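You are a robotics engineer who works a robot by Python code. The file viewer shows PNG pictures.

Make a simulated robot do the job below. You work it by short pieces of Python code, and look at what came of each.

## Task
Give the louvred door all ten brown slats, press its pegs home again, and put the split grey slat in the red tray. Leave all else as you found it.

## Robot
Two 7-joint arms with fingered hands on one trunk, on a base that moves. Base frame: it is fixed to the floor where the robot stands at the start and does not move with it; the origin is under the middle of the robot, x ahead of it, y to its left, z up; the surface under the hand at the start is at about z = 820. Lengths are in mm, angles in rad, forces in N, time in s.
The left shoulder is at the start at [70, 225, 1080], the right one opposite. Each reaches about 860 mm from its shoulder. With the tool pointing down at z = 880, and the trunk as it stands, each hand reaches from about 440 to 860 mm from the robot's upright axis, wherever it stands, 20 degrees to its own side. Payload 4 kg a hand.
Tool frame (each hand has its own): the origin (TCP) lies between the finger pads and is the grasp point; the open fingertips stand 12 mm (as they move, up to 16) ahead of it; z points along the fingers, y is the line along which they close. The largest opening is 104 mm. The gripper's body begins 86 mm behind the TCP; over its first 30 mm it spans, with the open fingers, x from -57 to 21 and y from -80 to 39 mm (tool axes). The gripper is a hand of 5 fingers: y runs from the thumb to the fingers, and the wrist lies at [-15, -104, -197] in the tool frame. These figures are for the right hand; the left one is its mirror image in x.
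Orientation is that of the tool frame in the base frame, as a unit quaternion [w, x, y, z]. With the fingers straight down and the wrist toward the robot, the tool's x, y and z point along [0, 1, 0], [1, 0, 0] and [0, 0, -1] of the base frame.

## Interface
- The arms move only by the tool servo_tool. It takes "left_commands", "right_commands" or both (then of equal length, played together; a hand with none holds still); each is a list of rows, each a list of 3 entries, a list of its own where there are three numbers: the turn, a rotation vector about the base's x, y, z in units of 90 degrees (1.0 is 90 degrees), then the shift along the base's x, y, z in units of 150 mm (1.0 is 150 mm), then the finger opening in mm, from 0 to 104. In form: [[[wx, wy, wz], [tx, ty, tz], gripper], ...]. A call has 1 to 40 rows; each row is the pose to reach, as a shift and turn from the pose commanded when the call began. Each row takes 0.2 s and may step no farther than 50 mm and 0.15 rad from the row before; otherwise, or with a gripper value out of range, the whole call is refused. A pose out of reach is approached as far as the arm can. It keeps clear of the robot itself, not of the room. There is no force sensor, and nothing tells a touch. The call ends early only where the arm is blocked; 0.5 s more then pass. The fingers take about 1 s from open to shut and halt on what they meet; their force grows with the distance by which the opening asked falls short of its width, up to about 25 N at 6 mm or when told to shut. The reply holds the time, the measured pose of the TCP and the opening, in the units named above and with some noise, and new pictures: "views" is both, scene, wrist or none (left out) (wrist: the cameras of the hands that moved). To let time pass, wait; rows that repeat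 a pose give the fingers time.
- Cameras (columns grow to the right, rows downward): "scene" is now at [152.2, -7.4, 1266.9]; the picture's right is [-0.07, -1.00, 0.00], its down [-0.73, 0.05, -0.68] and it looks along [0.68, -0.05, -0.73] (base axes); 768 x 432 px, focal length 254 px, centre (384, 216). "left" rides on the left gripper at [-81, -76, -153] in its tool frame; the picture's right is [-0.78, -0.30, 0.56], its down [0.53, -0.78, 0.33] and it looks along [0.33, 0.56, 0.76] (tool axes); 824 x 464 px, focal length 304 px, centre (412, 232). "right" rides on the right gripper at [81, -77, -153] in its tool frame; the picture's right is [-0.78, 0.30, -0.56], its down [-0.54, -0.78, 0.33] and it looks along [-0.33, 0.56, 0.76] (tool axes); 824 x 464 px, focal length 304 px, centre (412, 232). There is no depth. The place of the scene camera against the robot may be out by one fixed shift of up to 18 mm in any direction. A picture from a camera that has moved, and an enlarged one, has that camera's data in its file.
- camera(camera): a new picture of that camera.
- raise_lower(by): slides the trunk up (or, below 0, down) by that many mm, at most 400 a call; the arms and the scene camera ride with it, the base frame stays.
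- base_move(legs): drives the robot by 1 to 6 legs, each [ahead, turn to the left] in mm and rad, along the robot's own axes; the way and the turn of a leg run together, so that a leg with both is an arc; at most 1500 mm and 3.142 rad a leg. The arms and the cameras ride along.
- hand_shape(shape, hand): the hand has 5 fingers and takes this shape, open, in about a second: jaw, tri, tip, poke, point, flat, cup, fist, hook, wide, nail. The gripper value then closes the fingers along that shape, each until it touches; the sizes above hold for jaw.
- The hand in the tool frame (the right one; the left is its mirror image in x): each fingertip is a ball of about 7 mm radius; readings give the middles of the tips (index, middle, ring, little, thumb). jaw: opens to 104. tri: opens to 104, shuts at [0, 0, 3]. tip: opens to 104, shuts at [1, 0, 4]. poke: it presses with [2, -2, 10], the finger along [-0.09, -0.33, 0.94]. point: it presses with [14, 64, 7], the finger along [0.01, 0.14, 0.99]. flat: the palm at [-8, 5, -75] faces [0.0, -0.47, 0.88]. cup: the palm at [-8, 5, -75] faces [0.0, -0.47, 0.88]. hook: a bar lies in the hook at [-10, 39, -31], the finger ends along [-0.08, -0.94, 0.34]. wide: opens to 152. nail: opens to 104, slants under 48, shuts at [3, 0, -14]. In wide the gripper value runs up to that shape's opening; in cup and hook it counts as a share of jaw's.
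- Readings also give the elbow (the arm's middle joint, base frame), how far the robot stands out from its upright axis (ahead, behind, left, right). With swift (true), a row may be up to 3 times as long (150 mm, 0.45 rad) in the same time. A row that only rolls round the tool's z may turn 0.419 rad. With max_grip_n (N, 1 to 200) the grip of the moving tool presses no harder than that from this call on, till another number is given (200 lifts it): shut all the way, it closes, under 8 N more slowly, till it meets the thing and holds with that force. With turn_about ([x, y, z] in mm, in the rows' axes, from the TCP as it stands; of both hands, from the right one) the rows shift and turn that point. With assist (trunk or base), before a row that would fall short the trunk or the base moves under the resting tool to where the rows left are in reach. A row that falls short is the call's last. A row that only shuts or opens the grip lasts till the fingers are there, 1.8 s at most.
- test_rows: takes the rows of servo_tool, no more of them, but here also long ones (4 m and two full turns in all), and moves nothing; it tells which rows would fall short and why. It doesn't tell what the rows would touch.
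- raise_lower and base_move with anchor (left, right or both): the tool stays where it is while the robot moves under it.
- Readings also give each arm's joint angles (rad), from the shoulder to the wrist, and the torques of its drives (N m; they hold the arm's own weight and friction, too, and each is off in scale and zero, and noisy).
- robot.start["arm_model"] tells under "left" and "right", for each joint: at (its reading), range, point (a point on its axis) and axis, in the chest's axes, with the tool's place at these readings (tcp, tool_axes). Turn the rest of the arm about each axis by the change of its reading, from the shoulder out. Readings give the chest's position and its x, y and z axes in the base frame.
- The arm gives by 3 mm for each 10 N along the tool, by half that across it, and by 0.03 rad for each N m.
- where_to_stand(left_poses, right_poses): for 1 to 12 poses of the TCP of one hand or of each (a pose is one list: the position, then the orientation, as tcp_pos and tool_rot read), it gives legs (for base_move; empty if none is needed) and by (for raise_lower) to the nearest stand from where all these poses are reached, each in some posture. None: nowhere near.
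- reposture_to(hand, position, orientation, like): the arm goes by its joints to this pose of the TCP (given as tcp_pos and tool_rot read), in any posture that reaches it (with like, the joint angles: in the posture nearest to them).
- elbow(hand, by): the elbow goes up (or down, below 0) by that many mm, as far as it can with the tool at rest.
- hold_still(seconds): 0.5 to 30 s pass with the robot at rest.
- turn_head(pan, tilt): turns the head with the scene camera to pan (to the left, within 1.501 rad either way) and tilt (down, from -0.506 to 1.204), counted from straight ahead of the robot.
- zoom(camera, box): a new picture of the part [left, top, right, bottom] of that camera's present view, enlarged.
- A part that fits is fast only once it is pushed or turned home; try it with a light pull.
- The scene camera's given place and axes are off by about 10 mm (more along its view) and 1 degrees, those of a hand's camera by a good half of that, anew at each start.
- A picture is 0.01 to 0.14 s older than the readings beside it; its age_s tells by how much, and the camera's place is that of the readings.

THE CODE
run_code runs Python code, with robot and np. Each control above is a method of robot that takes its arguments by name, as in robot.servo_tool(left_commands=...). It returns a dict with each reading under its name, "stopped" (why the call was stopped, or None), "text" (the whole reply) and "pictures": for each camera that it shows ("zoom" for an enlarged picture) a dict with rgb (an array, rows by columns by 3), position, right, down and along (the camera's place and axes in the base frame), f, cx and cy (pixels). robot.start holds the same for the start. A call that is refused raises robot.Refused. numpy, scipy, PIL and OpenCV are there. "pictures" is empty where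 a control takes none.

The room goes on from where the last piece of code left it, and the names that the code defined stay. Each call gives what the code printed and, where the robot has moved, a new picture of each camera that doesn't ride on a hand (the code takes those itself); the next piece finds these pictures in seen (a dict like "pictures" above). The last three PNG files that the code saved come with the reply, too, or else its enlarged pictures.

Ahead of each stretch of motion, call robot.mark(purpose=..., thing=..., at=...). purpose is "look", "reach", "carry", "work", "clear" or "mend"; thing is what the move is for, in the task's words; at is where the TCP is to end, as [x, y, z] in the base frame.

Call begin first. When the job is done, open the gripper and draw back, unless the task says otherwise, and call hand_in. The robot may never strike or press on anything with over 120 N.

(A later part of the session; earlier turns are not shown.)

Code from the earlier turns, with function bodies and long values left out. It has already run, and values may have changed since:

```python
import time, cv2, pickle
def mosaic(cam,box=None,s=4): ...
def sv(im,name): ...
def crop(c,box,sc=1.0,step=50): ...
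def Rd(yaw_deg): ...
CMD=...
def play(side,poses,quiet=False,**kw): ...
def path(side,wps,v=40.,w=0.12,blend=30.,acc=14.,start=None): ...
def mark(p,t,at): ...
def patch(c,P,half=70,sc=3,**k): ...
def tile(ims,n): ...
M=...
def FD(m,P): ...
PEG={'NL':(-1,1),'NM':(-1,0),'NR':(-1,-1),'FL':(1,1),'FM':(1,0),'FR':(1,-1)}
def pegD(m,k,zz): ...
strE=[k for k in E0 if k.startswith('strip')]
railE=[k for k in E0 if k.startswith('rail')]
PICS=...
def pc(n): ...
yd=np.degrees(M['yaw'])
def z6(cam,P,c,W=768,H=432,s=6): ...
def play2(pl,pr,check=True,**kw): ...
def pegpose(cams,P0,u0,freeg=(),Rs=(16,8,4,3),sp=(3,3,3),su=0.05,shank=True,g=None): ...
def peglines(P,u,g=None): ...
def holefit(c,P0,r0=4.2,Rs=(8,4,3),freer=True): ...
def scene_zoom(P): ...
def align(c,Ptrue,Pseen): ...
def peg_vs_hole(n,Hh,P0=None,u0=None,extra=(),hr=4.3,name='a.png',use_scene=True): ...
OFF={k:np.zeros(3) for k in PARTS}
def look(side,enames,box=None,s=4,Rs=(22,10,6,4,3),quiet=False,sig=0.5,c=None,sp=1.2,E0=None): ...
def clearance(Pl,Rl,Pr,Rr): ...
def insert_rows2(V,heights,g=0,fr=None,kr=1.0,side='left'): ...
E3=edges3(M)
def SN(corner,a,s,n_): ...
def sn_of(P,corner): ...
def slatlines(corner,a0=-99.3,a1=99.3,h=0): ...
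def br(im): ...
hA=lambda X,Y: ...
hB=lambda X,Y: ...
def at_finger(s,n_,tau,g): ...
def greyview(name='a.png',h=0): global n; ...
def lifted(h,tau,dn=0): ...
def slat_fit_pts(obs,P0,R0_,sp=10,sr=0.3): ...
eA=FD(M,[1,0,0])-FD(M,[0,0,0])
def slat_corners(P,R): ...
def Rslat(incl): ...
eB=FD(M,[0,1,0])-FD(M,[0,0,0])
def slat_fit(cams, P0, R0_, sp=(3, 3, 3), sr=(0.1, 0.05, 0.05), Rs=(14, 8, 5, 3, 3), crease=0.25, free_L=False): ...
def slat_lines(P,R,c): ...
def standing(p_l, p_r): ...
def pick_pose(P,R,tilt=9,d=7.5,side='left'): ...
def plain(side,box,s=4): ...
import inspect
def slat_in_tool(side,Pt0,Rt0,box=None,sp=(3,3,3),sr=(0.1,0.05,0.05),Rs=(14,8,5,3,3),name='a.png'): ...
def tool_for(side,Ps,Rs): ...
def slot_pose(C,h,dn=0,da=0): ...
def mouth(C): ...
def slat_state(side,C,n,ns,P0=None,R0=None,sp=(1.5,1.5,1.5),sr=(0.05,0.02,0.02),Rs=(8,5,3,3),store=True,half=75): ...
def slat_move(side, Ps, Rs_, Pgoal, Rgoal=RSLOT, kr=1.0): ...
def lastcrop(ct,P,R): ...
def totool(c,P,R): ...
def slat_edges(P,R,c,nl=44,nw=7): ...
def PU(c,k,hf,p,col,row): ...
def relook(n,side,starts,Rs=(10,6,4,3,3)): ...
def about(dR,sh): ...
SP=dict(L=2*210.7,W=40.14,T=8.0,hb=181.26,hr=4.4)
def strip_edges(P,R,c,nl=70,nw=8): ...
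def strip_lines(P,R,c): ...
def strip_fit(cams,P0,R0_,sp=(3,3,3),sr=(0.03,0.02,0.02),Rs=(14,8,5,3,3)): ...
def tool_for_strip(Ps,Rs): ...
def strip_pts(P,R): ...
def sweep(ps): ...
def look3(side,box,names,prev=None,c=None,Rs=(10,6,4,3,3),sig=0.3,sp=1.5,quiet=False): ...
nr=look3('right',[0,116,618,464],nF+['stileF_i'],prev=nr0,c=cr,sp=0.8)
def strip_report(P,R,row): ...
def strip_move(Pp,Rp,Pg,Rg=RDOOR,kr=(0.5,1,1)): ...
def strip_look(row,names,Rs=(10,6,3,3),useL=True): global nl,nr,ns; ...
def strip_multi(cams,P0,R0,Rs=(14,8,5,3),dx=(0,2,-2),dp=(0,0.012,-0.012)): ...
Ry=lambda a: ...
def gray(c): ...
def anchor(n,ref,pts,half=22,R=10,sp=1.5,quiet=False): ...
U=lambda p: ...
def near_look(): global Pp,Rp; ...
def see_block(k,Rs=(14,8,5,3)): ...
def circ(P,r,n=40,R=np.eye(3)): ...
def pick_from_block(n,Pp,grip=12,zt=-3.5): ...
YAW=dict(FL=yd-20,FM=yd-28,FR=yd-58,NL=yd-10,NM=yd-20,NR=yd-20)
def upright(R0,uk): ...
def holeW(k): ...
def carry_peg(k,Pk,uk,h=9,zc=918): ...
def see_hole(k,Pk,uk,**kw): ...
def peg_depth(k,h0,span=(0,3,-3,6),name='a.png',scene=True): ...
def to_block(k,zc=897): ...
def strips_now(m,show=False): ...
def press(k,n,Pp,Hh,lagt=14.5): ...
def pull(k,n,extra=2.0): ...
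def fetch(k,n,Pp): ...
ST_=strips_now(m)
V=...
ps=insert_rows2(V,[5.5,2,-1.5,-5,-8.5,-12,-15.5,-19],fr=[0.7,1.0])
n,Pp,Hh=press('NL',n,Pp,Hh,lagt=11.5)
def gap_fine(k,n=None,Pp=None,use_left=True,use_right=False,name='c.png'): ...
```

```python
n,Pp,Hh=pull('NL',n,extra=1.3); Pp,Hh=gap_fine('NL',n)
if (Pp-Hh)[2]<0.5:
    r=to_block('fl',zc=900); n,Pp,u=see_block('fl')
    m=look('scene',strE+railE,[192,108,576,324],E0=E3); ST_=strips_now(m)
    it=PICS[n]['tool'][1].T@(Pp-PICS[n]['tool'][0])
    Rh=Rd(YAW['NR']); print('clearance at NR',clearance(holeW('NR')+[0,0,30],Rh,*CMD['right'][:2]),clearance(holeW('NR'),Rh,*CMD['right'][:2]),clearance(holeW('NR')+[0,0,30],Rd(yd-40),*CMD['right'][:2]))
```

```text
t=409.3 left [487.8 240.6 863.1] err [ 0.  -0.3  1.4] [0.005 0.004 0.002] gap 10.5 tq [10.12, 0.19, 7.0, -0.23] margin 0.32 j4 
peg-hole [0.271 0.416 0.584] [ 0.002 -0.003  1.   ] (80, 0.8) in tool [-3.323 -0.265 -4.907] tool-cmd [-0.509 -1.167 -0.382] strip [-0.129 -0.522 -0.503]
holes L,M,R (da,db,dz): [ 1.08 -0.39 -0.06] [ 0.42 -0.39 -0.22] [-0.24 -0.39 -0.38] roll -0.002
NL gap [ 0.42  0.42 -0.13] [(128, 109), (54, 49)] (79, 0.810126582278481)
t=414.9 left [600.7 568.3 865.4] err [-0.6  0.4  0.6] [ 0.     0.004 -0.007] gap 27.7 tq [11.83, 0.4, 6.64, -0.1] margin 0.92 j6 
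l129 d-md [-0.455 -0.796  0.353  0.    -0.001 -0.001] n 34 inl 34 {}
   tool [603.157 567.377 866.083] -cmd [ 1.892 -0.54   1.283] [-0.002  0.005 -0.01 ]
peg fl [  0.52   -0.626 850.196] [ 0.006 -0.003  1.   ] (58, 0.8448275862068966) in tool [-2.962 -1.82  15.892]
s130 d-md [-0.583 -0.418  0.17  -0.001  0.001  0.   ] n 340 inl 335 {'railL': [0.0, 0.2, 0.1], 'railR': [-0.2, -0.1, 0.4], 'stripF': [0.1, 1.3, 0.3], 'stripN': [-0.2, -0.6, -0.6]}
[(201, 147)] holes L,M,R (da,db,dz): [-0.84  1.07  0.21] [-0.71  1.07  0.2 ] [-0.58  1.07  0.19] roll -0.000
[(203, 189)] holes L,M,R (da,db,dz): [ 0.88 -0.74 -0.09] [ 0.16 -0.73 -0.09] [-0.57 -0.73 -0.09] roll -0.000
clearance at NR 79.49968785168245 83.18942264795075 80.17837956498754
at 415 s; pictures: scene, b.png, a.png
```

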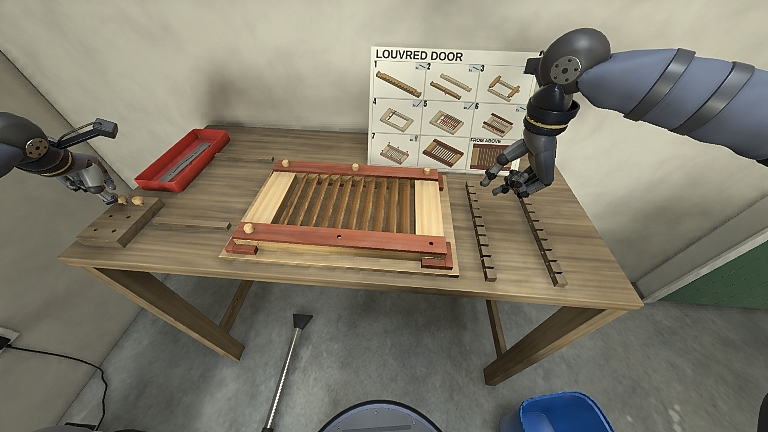

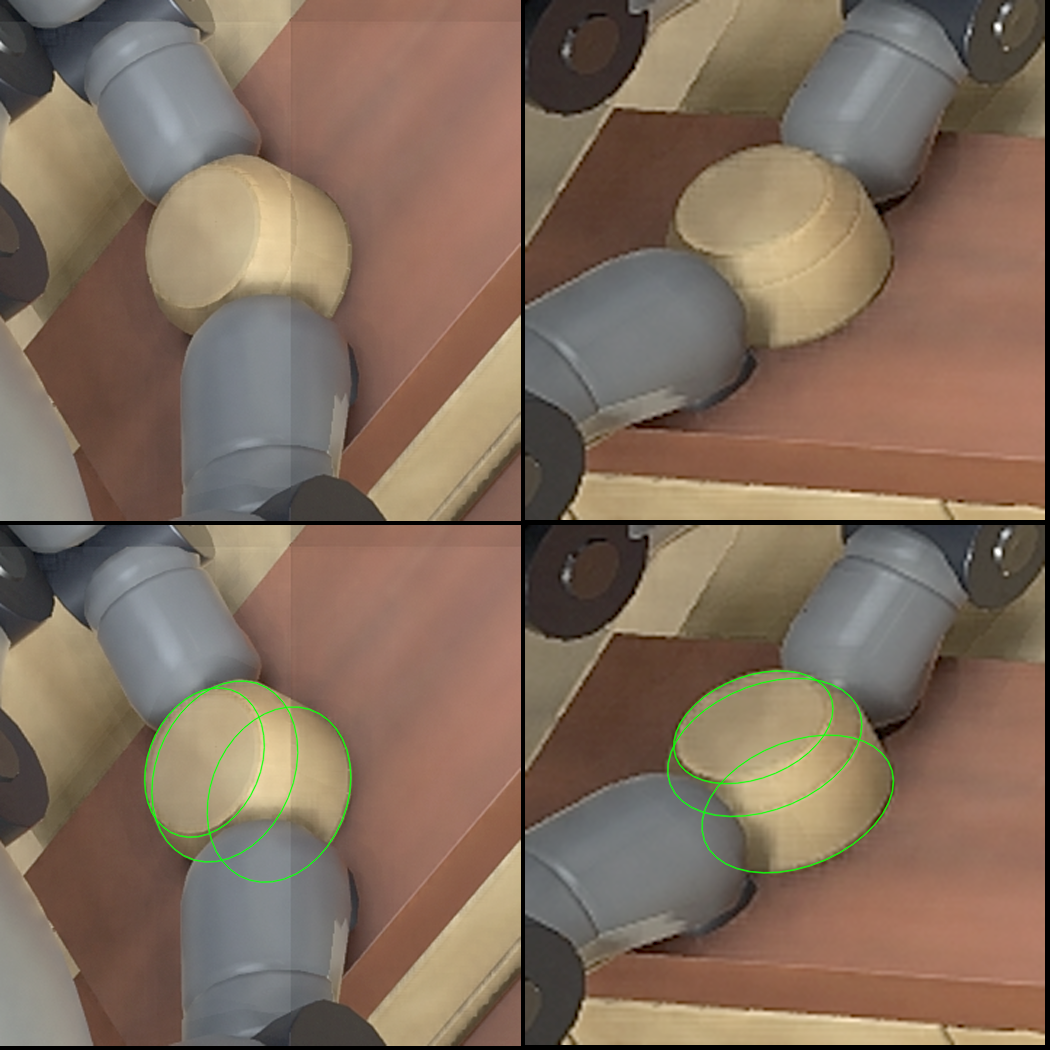

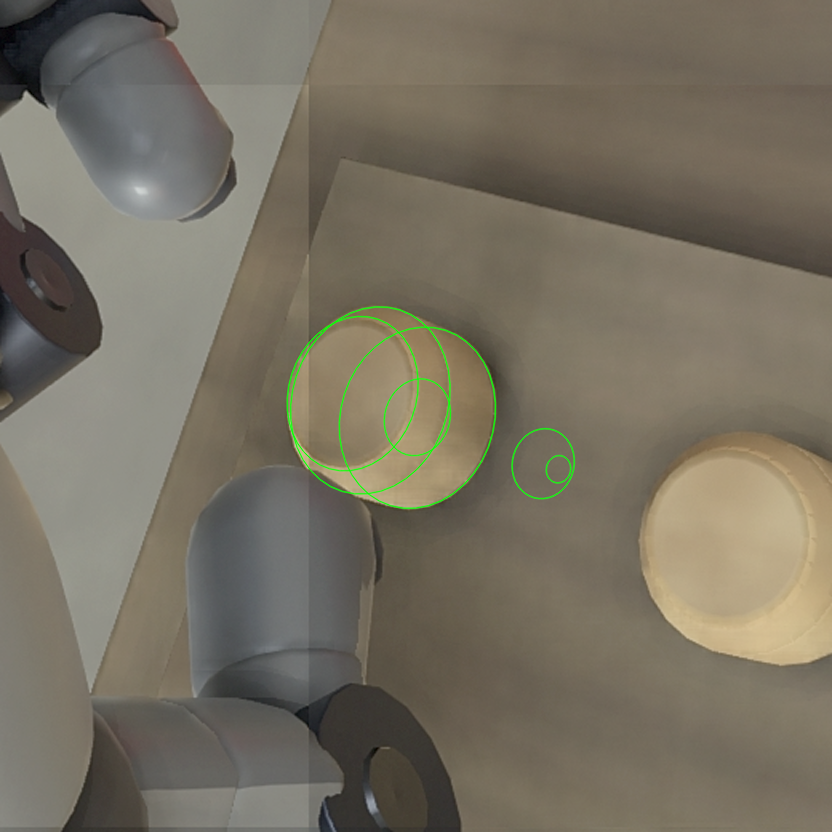

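```python
OFF['stripN']=np.array([-0.3,-0.6,-0.1]); YAW['NR']=yd-28
Pk,uk=fetch('NR',n,Pp)
if -7<Pk[2]<-2 and abs(uk[2])>0.99:
    r=carry_peg('NR',Pk,uk)
    n=look('left',strE+railE,[206,0,824,464],E0=E3)
    nr=look3('right',[0,116,618,464],['railR_i','railR_o']+[k for k in E3 if k.startswith('strip') and '_h' not in k],prev=nr,sp=0.8)
    H0=FD(M,pegD(M,'NR',866)+PICS[n]['off']['stripN']); H1,r_,hq=holefit(pc(n),H0,4.4); Hr,r2,hq2=holefit(pc(nr),H1,r_,Rs=(5,3),freer=False); print(Hr-H1,hq,hq2)
    V=peg_vs_hole(n,H0,Pk,uk,hr=4.4,extra=[align(pc(nr),H1,Hr)],use_scene=False)
```

```text
shift [ -0.324  -0.376 -19.367]
t=417.5 left [601.6 565.8 846.8] err [ 0.7 -1.7  1.4] [ 0.     0.004 -0.007] gap 12.2 tq [11.99, 0.49, 6.47, -0.32] margin 0.96 j6 
tips [ -2.7  13.2 -13.9] [ -2.8 -15.2 -14.9]
t=419.0 left [601.5 567.3 885.9] err [ 0.6 -0.2  2.5] [-0.001  0.003 -0.007] gap 12.1 tq [11.98, -1.48, 6.37, -0.5] margin 0.88 j6 
in tool (array([-4.038, -0.637, -5.147]), array([-0.038,  0.033, -0.999]), (62, 0.9193548387096774))
t=424.1 left [ 435.5 -120.3  901.6] err [-0.8 -0.6  1.6] [ 0.003  0.003 -0.003] gap 12.0 tq [13.72, 0.27, 6.49, -0.82] margin 0.56 j4 
l131 d-md [ 0.043 -0.077 -0.111 -0.    -0.    -0.001] n 76 inl 65 {'railL': [-0.0, 0.1, -0.1], 'railR': [-0.1, 0.1, 0.3], 'stripF': [0.0, 0.9, 0.1], 'stripN': [-0.3, -0.4, -0.4]}
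   tool [ 435.082 -121.734  901.227] -cmd [-1.224 -2.041  1.199] [ 0.002  0.    -0.005]
r132 dd [ 0.283 -0.417  0.108 -0.     0.001  0.002] 120 113 {'railR': [-0.1, -0.1, 0.5], 'stripF': [0.2, 1.2, 0.1], 'stripN': [-0.4, -0.5, -0.3]} [ 2.4 -0.5 -0.3]
[-0.68   0.057  0.   ] 0.918918918918919 0.9459459459459459
tip-hole [ 0.491 -2.008  7.991] axis [ 0.008 -0.008  1.   ] in tool [-3.152  0.869 -2.629] [-0.038  0.042 -0.998] (135, 0.7481481481481481) hole r 4.48 q 0.92
at 424 s; pictures: scene, a.png
```

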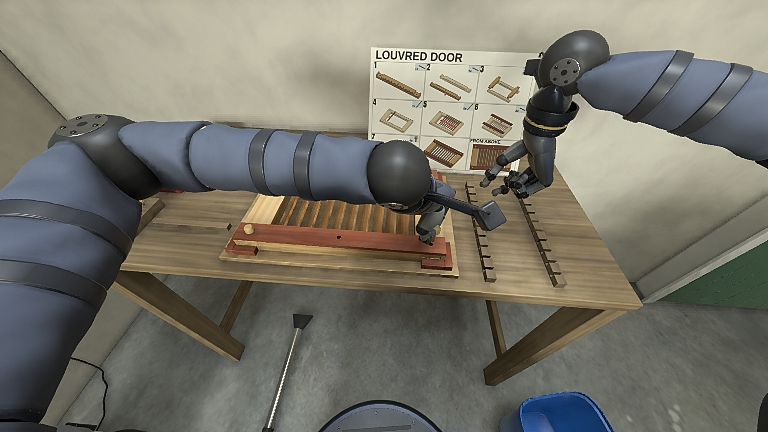

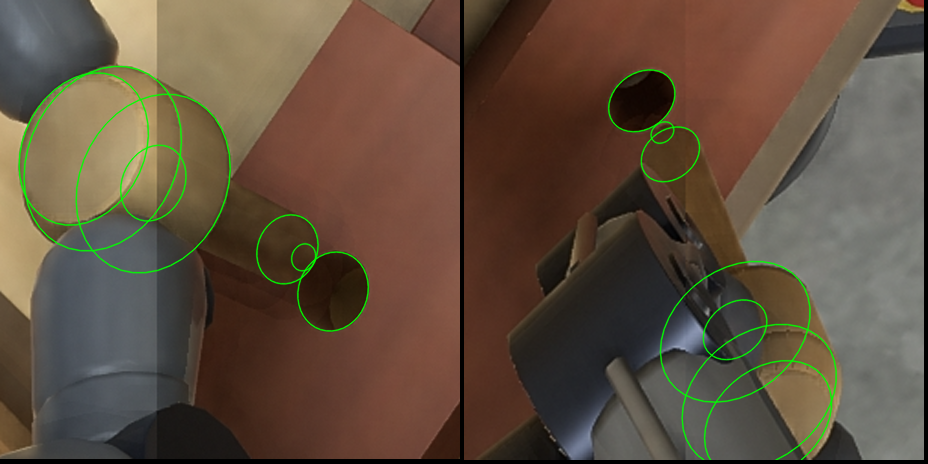

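```python
o=scene_zoom(V['H']+[0,0,10]); Hs,r2,hq2=holefit(o,V['H'],4.45,Rs=(6,4,3),freer=False); print(Hs-V['H'],hq2); o=align(o,V['H'],Hs)
Pt,Rt=PICS[n]['tool']; Pq=Pt+Rt@Pk; uq=Rt@uk; print('tip-hole by in-tool value',Pq-uq*30.4-V['H'])
cr_=align(pc(nr),H1,Hr)
ims=[]
for P_,u_ in((V['P'],V['u']),(Pq,uq)):
    for c,h in((o,60),(cr_,100)): ims.append(br(patch(c,V['H']+[0,0,14],h,280/h,lines=peglines(P_,u_)+[circ(V['H'],4.45)])))
sv(tile(ims,2),'a.png')
```

```text
[-0.448 -0.29   0.   ] 0.8378378378378378
tip-hole by in-tool value [-1.03  -1.887 10.489]
at 424 s; pictures: a.png
```

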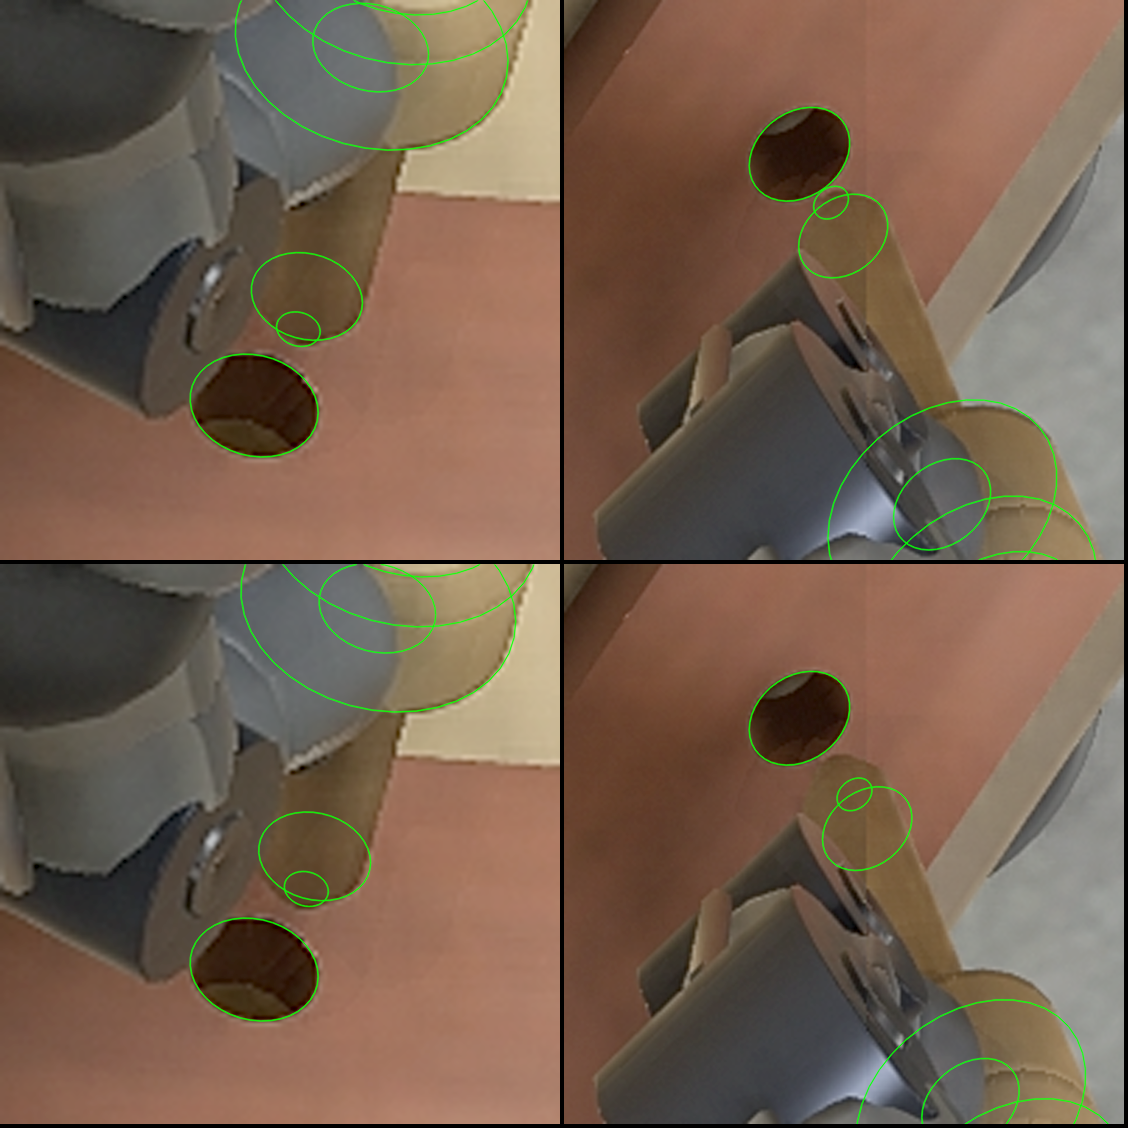

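```python
src=inspect.getsource(peg_depth).replace("    best=None\n","""    if k=='NR':
        global nr
        nr=look3('right',[0,116,618,464],['railR_i','railR_o']+[e for e in E3 if e.startswith('strip') and '_h' not in e],prev=nr,sp=0.8,quiet=True); cams.append(pc(nr))
    best=None
""",1).replace("half,260/half","half,(260 if len(cams)<3 else 210)/half"); exec(src)
V['H']=V['H']+eA*0.25+eB*0.3
mark('work','peg into its hole',V['H']-[0,0,5])
ps=insert_rows2(V,[5,1.5,-2,-5.5,-9,-12.5,-16,-19],fr=[0.7,1.0])
r=play('left',ps)
n,Pp,Hh=peg_depth('NR',13.4,span=(0,3,-3,6))
```

```text
t=426.0 left [ 435.5 -119.2  877. ] err [-0.4 -2.   4. ] [ 0.     0.    -0.006] gap 11.9 tq [13.15, -0.3, 5.53, -0.86] margin 0.54 j4 
peg-hole [-0.36  -0.284 14.689] [-0.002 -0.003  1.   ] (83, 0.7349397590361446) in tool [-3.675  0.357 -3.837] tool-cmd [-0.948 -2.409  3.292] strip [-0.325 -0.571 -0.388]
at 426 s; pictures: scene, a.png
```

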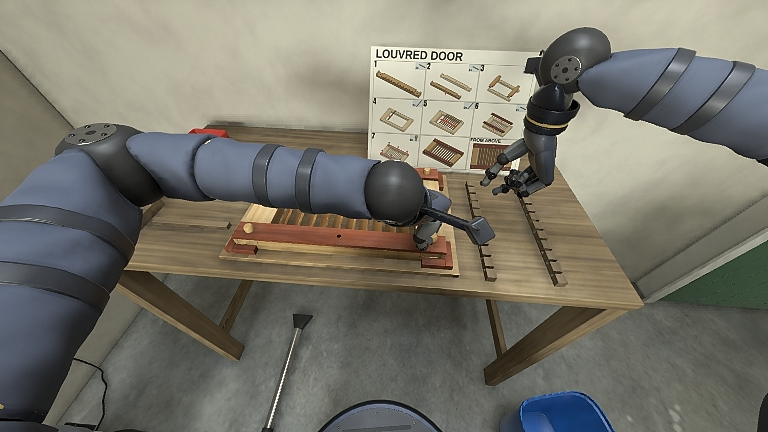

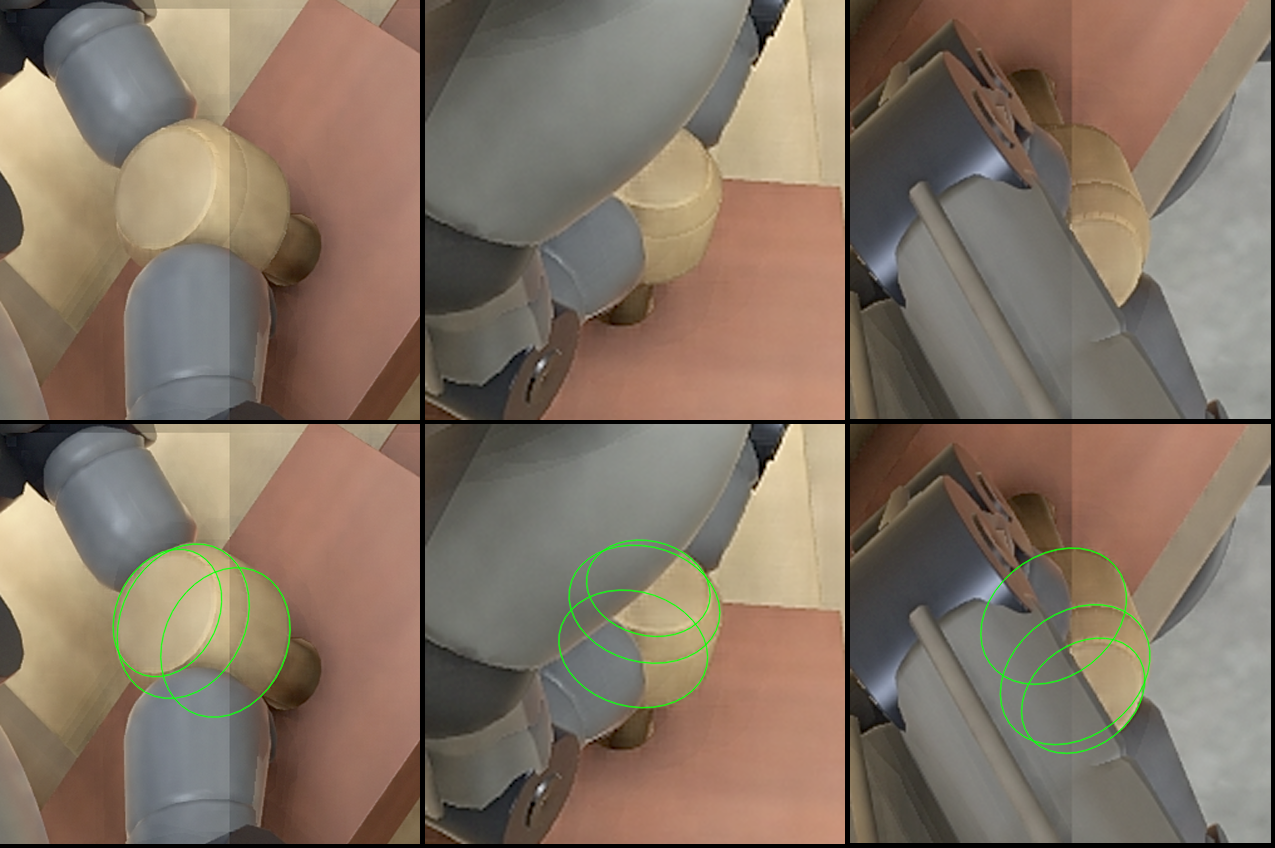

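```python
n,Pp,Hh=press('NR',n,Pp,Hh,lagt=14); print(Pp[2],Hh[2])
Pp,Hh=gap_fine('NR',n,use_right=True)
```

```text
t=428.3 left [ 435.6 -118.5  861.6] err [-0.3 -1.3 14. ] [-0.013 -0.009 -0.005] gap 12.6 tq [6.09, -1.83, -1.91, -0.58] margin 0.54 j4 
D 25.4 tips [ -2.5  12.8 -14.1] [ -2.7 -14.9 -16.5]
peg-hole [-0.46  -0.31   0.062] [ 0.001 -0.002  1.   ] (87, 0.7471264367816092) in tool [-3.378  0.715 -4.397] tool-cmd [-1.357 -2.569 13.52 ] strip [-0.21  -0.577 -0.346]
865.7163253693506 865.6540151093196
holes L,M,R (da,db,dz): [ 1.14 -0.71  0.12] [ 0.28 -0.7   0.02] [-0.58 -0.7  -0.08] roll -0.001
NR gap [-0.24 -0.26 -0.2 ] [(112, 84), (38, 18), (12, 6)] (88, 0.75)
at 428 s; pictures: scene, a.png
```

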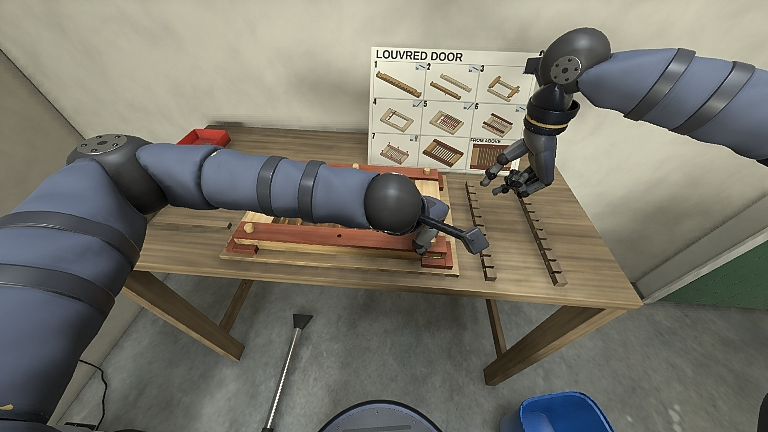

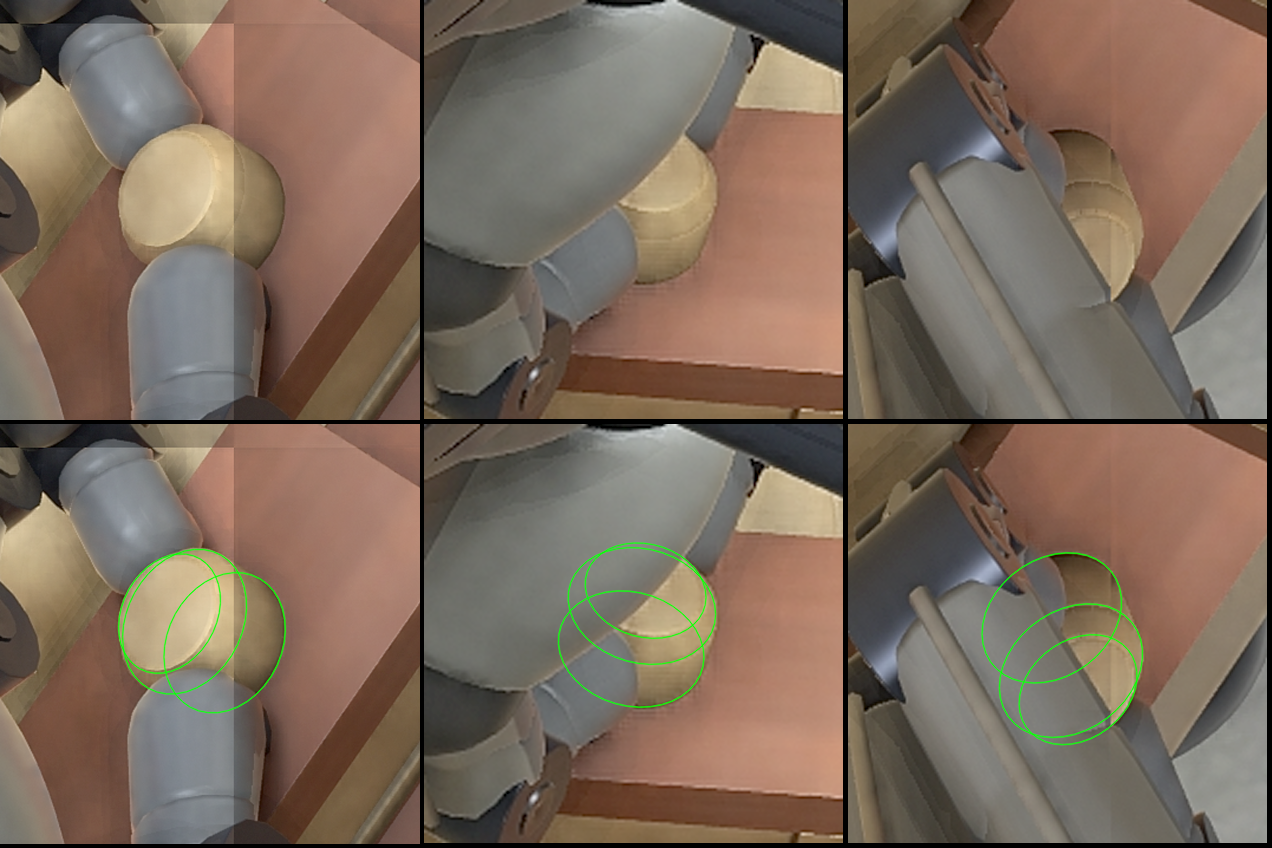

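```python
n,Pp,Hh=pull('NR',n,extra=1.5)
if (Pp-Hh)[2]<0.6:
    r=to_block('fr',zc=900); n,Pp,u=see_block('fr')
    m=look('scene',strE+railE,[192,108,576,324],E0=E3); ST_=strips_now(m)
    it=PICS[n]['tool'][1].T@(Pp-PICS[n]['tool'][0])
    if np.linalg.norm(it-[-2.7,-1.3,16.5])<3:
        Pk,uk=fetch('NM',n,Pp)
        if -7<Pk[2]<-2 and abs(uk[2])>0.99:
            YAW['NM']=yd-28; r=carry_peg('NM',Pk,uk); n,V=see_hole('NM',Pk,uk)
```

```text
t=429.5 left [ 435.9 -118.6  863.3] err [-0.  -1.4  0.7] [ 0.002  0.001 -0.003] gap 10.1 tq [14.94, 0.96, 6.98, -0.23] margin 0.54 j4 
peg-hole [-0.722 -0.329  0.335] [0.001 0.    1.   ] (92, 0.8478260869565217) in tool [-3.608  0.227 -3.456] tool-cmd [-1.03  -2.334 -0.296] strip [-0.131 -0.309 -0.382]
t=436.2 left [595.7 526.8 866. ] err [ 0.1 -1.4  1.2] [ 0.     0.004 -0.007] gap 27.2 tq [11.77, -1.37, 6.92, -0.38] margin 0.87 j6 
l143 d-md [ 0.304  0.594  0.53  -0.001 -0.    -0.   ] n 42 inl 39 {}
   tool [595.96  527.442 866.105] -cmd [ 0.382 -0.717  1.305] [ 0.002  0.004 -0.009]
peg fr [ -0.558  -0.345 850.285] [ 0.001 -0.004  1.   ] (56, 0.9821428571428571) in tool [-2.799 -1.121 15.812]
s144 d-md [-0.203 -0.027  0.235 -0.     0.001  0.   ] n 340 inl 335 {'railL': [0.0, -0.1, 0.2], 'railR': [-0.1, -0.1, 0.2], 'stripF': [-0.0, 1.1, 0.3], 'stripN': [-0.3, -0.3, -0.3]}
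[(201, 148)] holes L,M,R (da,db,dz): [-0.98  1.01  0.2 ] [-0.58  1.01  0.2 ] [-0.18  1.01  0.2 ] roll -0.000
[(201, 173)] holes L,M,R (da,db,dz): [ 0.68 -0.18 -0.09] [ 0.1  -0.17 -0.09] [-0.48 -0.17 -0.1 ] roll -0.000
shift [  0.166   0.287 -19.352]
t=438.9 left [595.9 527.5 846.4] err [ 0.2 -0.9  1. ] [ 0.     0.004 -0.007] gap 12.3 tq [12.25, 0.14, 6.67, -0.74] margin 0.89 j3 
tips [ -3.3  12.6 -14.1] [ -2.1 -15.1 -15. ]
t=440.5 left [596.4 528.4 884.9] err [ 0.7 -0.   1.5] [ 0.001  0.002 -0.007] gap 11.7 tq [12.27, -2.0, 6.7, -0.72] margin 0.82 j6 
in tool (array([-2.983, -0.512, -5.155]), array([-0.028,  0.044, -0.999]), (86, 0.8604651162790697))
t=444.5 left [460.9  57.7 899.4] err [-0.4 -1.3 -0.7] [ 0.003 -0.007 -0.006] gap 11.6 tq [12.19, -0.29, 6.07, -0.58] margin 0.30 j4 
l145 d-md [ 0.57  -0.098 -0.855 -0.001  0.     0.001] n 217 inl 198 {'railL': [-0.0, -0.3, 0.2], 'railR': [-0.1, -0.1, 0.4], 'stripF': [-0.0, 1.2, 0.2], 'stripN': [-0.1, -0.2, -0.5]}
   tool [460.913  57.51  900.395] -cmd [-0.409 -1.462  0.303] [ 0.004 -0.004 -0.009]
tip-hole [ 0.144 -1.91   8.231] axis [ 0.009 -0.011  1.   ] in tool [-2.313  0.652 -3.644] [-0.025  0.059 -0.998] (164, 0.774390243902439) hole r 4.46 q 0.95 ('scene q 1.00', array([-0.046,  0.22 ,  0.   ]))
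at 445 s; pictures: scene, b.png, a.png
```

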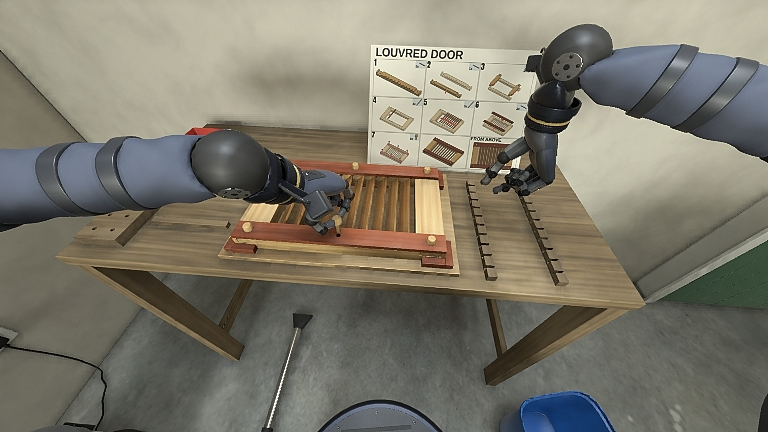

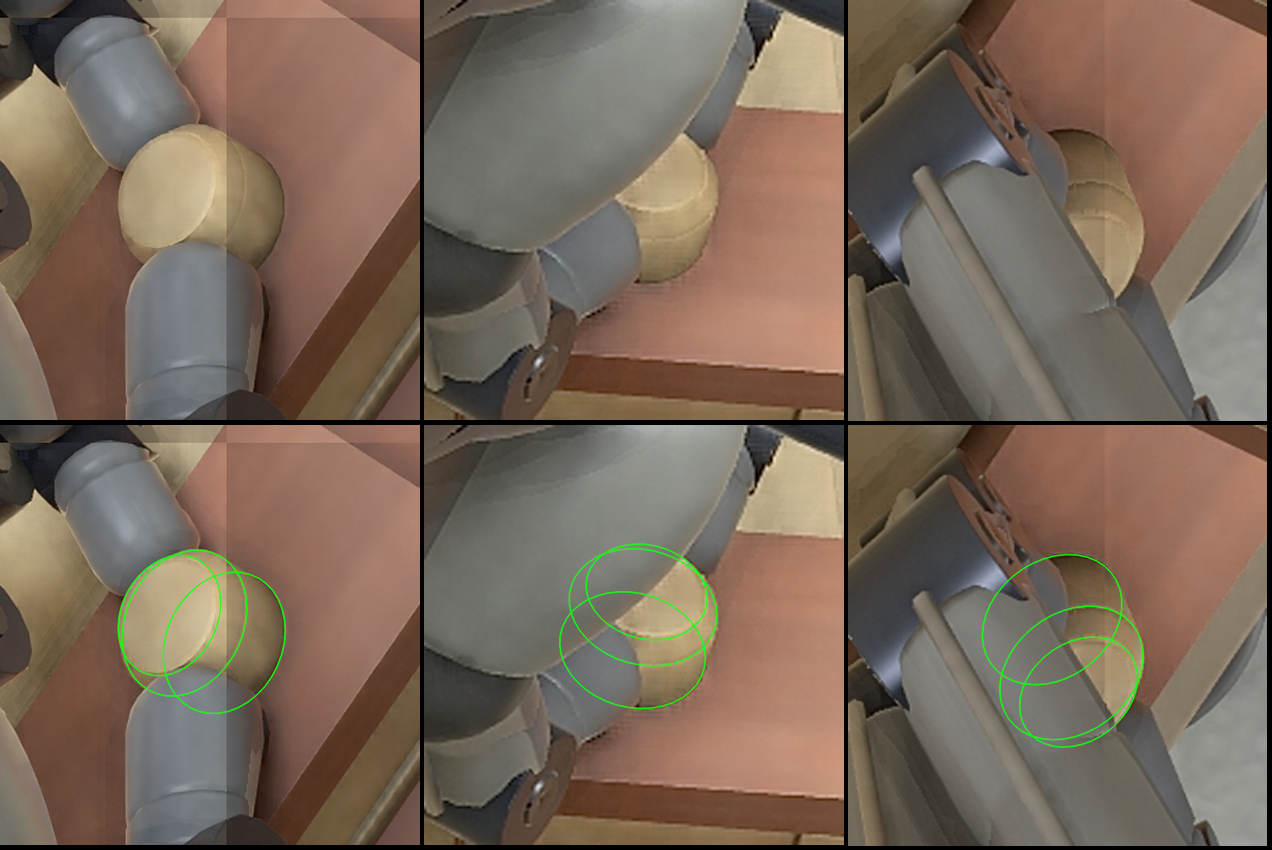

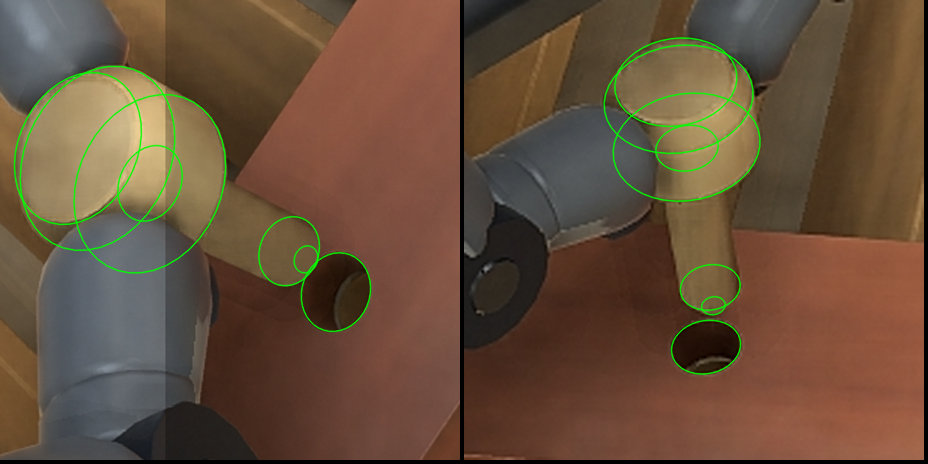

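```python
V['H']=V['H']-eA*0.25
mark('work','peg into its hole',V['H']-[0,0,5])
ps=insert_rows2(V,[5,1.5,-2,-5.5,-9,-12.5,-16,-19],fr=[0.7,1.0])
r=play('left',ps)
n,Pp,Hh=peg_depth('NM',13.4,span=(0,3,-3,6))
```

```text
t=446.5 left [462.7  61.3 875. ] err [2.  0.1 2.2] [-0.001 -0.003 -0.006] gap 12.2 tq [11.08, 0.54, 4.82, -0.4] margin 0.29 j4 
peg-hole [ 0.213  0.964 13.988] [0.001 0.    1.   ] (78, 0.7948717948717948) in tool [-2.613  0.368 -4.749] tool-cmd [ 0.016 -1.098  1.826] strip [-0.281 -0.6   -0.493]
at 446 s; pictures: scene, a.png
```

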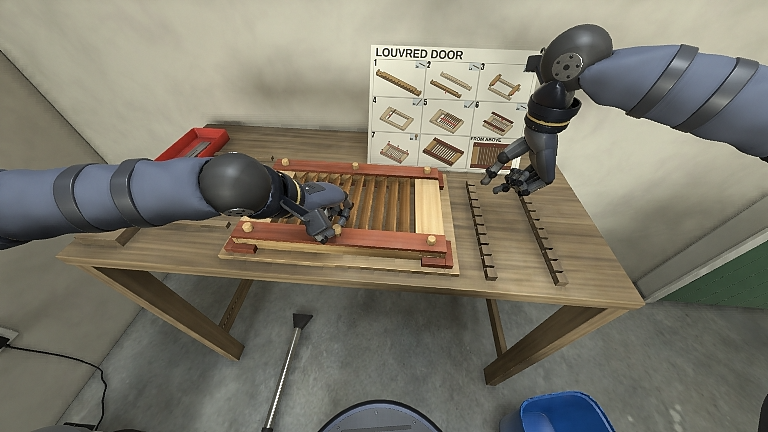

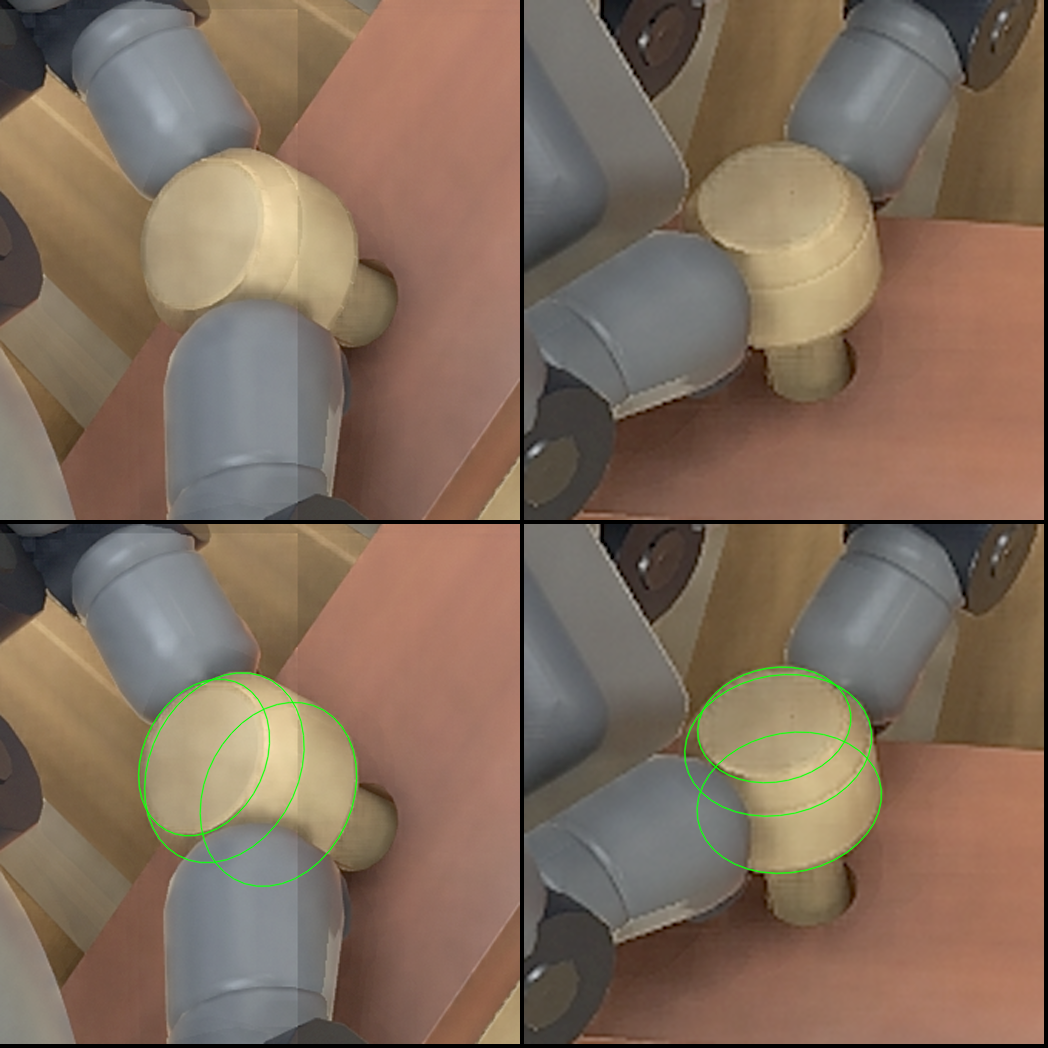

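```python
n,Pp,Hh=press('NM',n,Pp,Hh,lagt=13); print(Pp[2],Hh[2])
Pp,Hh=gap_fine('NM',n)
if (Pp-Hh)[2]<0.4:
    n,Pp,Hh=pull('NM',n,extra=1.5); Pp,Hh=gap_fine('NM',n)
```

```text
t=448.5 left [459.1  59.1 861.9] err [-1.6 -2.1 14.2] [-0.007 -0.014 -0.004] gap 12.2 tq [3.81, -0.94, -1.33, -0.54] margin 0.29 j4 
D 25.2 tips [ -3.4  12.7 -14.1] [ -2.6 -13.6 -16.3]
peg-hole [ 0.725  0.543 -0.46 ] [ 0.001 -0.005  1.   ] (76, 0.618421052631579) in tool [-1.948  1.233 -4.528] tool-cmd [-0.486 -1.557 12.711] strip [-0.244 -0.6   -0.499]
865.0406877313911 865.5007788615238
holes L,M,R (da,db,dz): [ 0.74 -0.38  0.09] [ 0.3  -0.38 -0.1 ] [-0.14 -0.38 -0.29] roll -0.002
NM gap [ 0.41 -0.43 -0.84] [(106, 64), (72, 57)] (76, 0.6578947368421053)
t=450.0 left [460.8  59.4 861.9] err [ 0.1 -1.8  0. ] [ 0.002 -0.001 -0.006] gap 10.2 tq [12.55, -0.26, 6.57, 0.07] margin 0.29 j4 
peg-hole [ 0.667  0.631 -0.223] [ 0.001 -0.006  1.   ] (73, 0.7671232876712328) in tool [-1.953  0.658 -3.205] tool-cmd [-0.145 -1.705 -0.04 ] strip [-0.214 -0.6   -0.64 ]
holes L,M,R (da,db,dz): [ 1.24 -0.57 -0.29] [ 0.7  -0.57 -0.54] [ 0.16 -0.57 -0.78] roll -0.003
NM gap [ 0.71 -0.2  -0.55] [(107, 55), (69, 58)] (72, 0.7638888888888888)
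at 450 s; pictures: scene, a.png, b.png
```

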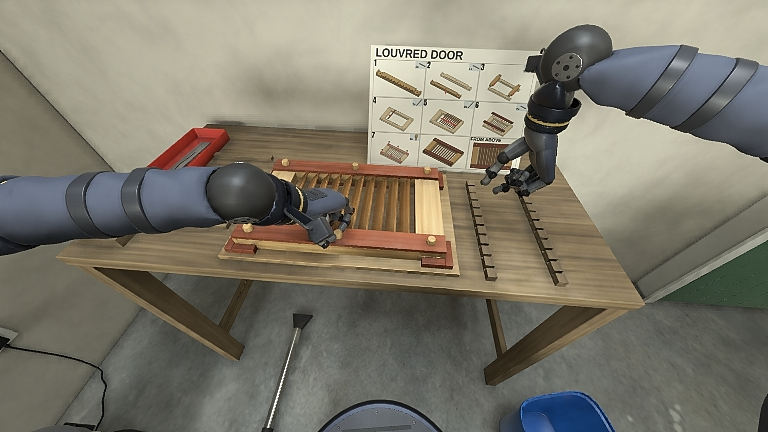

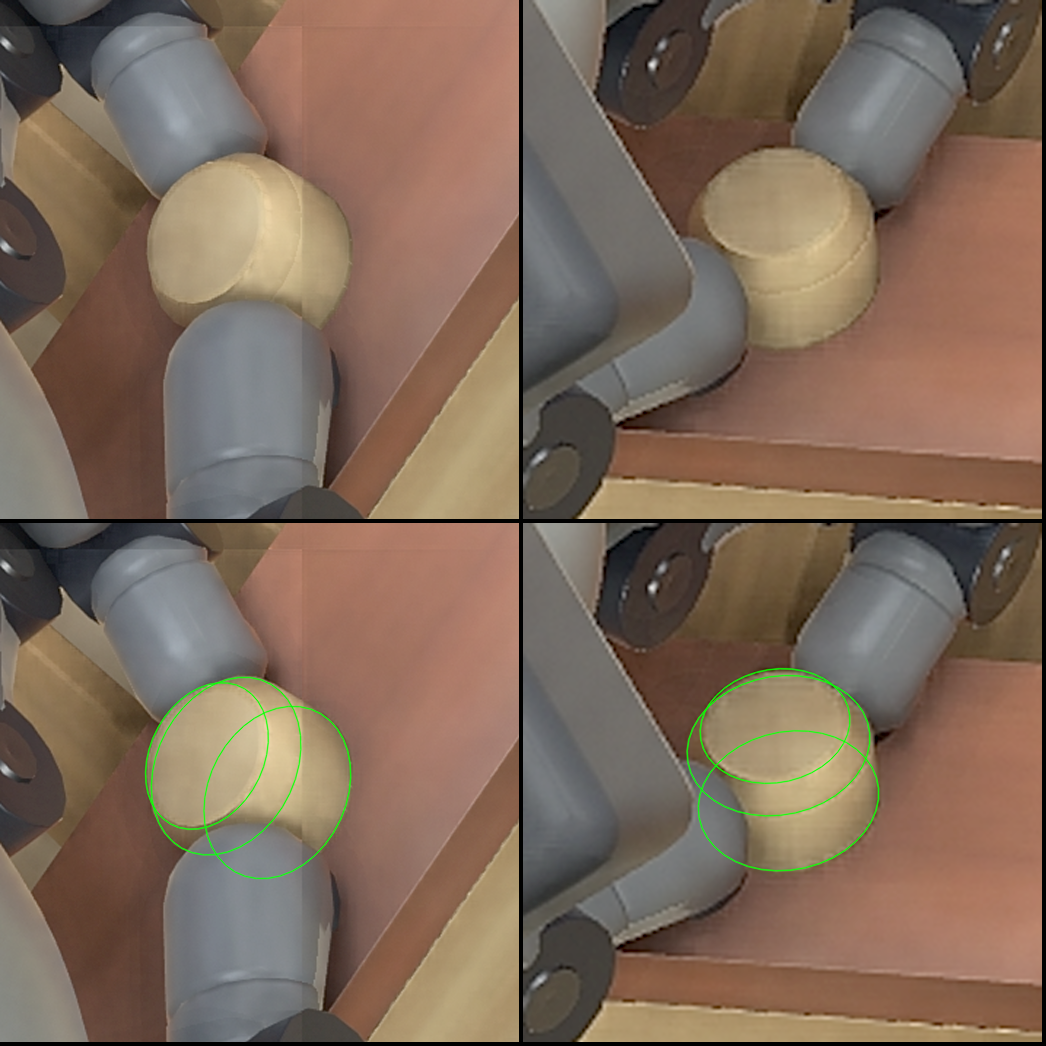

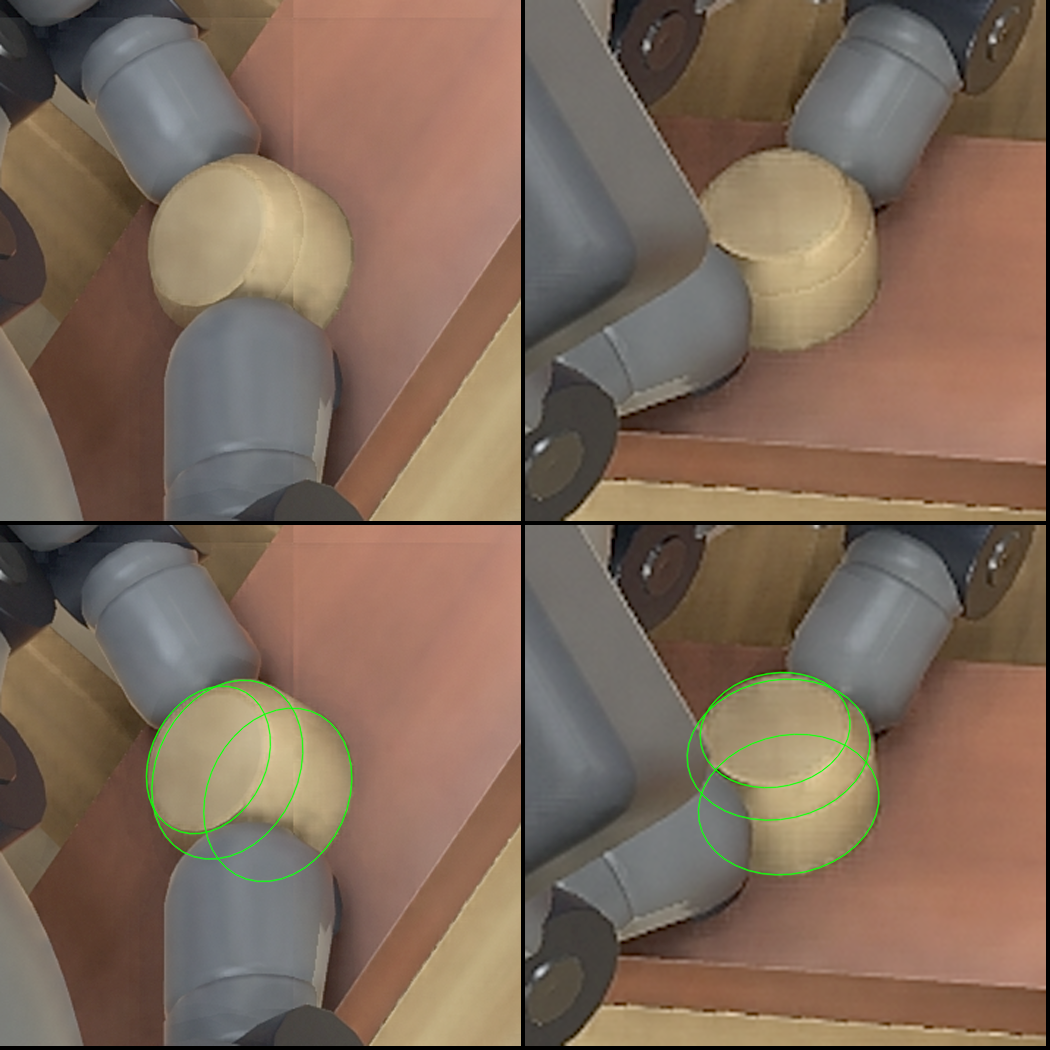

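```python
P,R,_=CMD['left']; Pe=np.array([520,330,985.]); Re=Rd(yd)
mark('clear','louvred door',Pe)
r=play('left',[(P-[0,0,0.5],R,18),(P-[0,0,0.3],R,27),(P+[0,0,3],R,27)],quiet=True)
pl=path('left',[(CMD['left'][0]+[2,4,48],R,32),(Pe,Re,80)],v=40,w=0.12,blend=22,acc=9)
Pr,Rr,_=CMD['right']; pr=path('right',[(Pr+[-10,-25,45],Rr,80)],v=10,w=0.1,acc=4)
r=play2(pl,pr)
cs=mosaic('scene',None,4); sv(br(crop(cs,[200,150,2700,1350],0.6,0)),'a.png'); sv(br(crop(cs,[850,560,1900,1150],1.4,0)),'b.png')
s0=np.asarray(robot.start['pictures']['scene']['rgb']).astype(np.uint8); sv(br(cv2.resize(s0,None,fx=2,fy=2,interpolation=cv2.INTER_CUBIC)),'c.png')
```

```text
t=454.5 left [521.3 330.8 985.5] err [1.3 0.8 0.5] [-0.    -0.003 -0.006] gap 79.6 tq [10.5, -2.4, 6.66, -1.13] margin 0.55 j4 
t=454.5 right [ 502.3 -272.9  983.6] err [ 0.2 -0.  -1.4] [ 0.     0.001 -0.002] gap 79.3 tq [11.93, -4.01, 5.21, -0.85] margin 0.24 j6
at 455 s; pictures: scene, a.png, b.png, c.png
```

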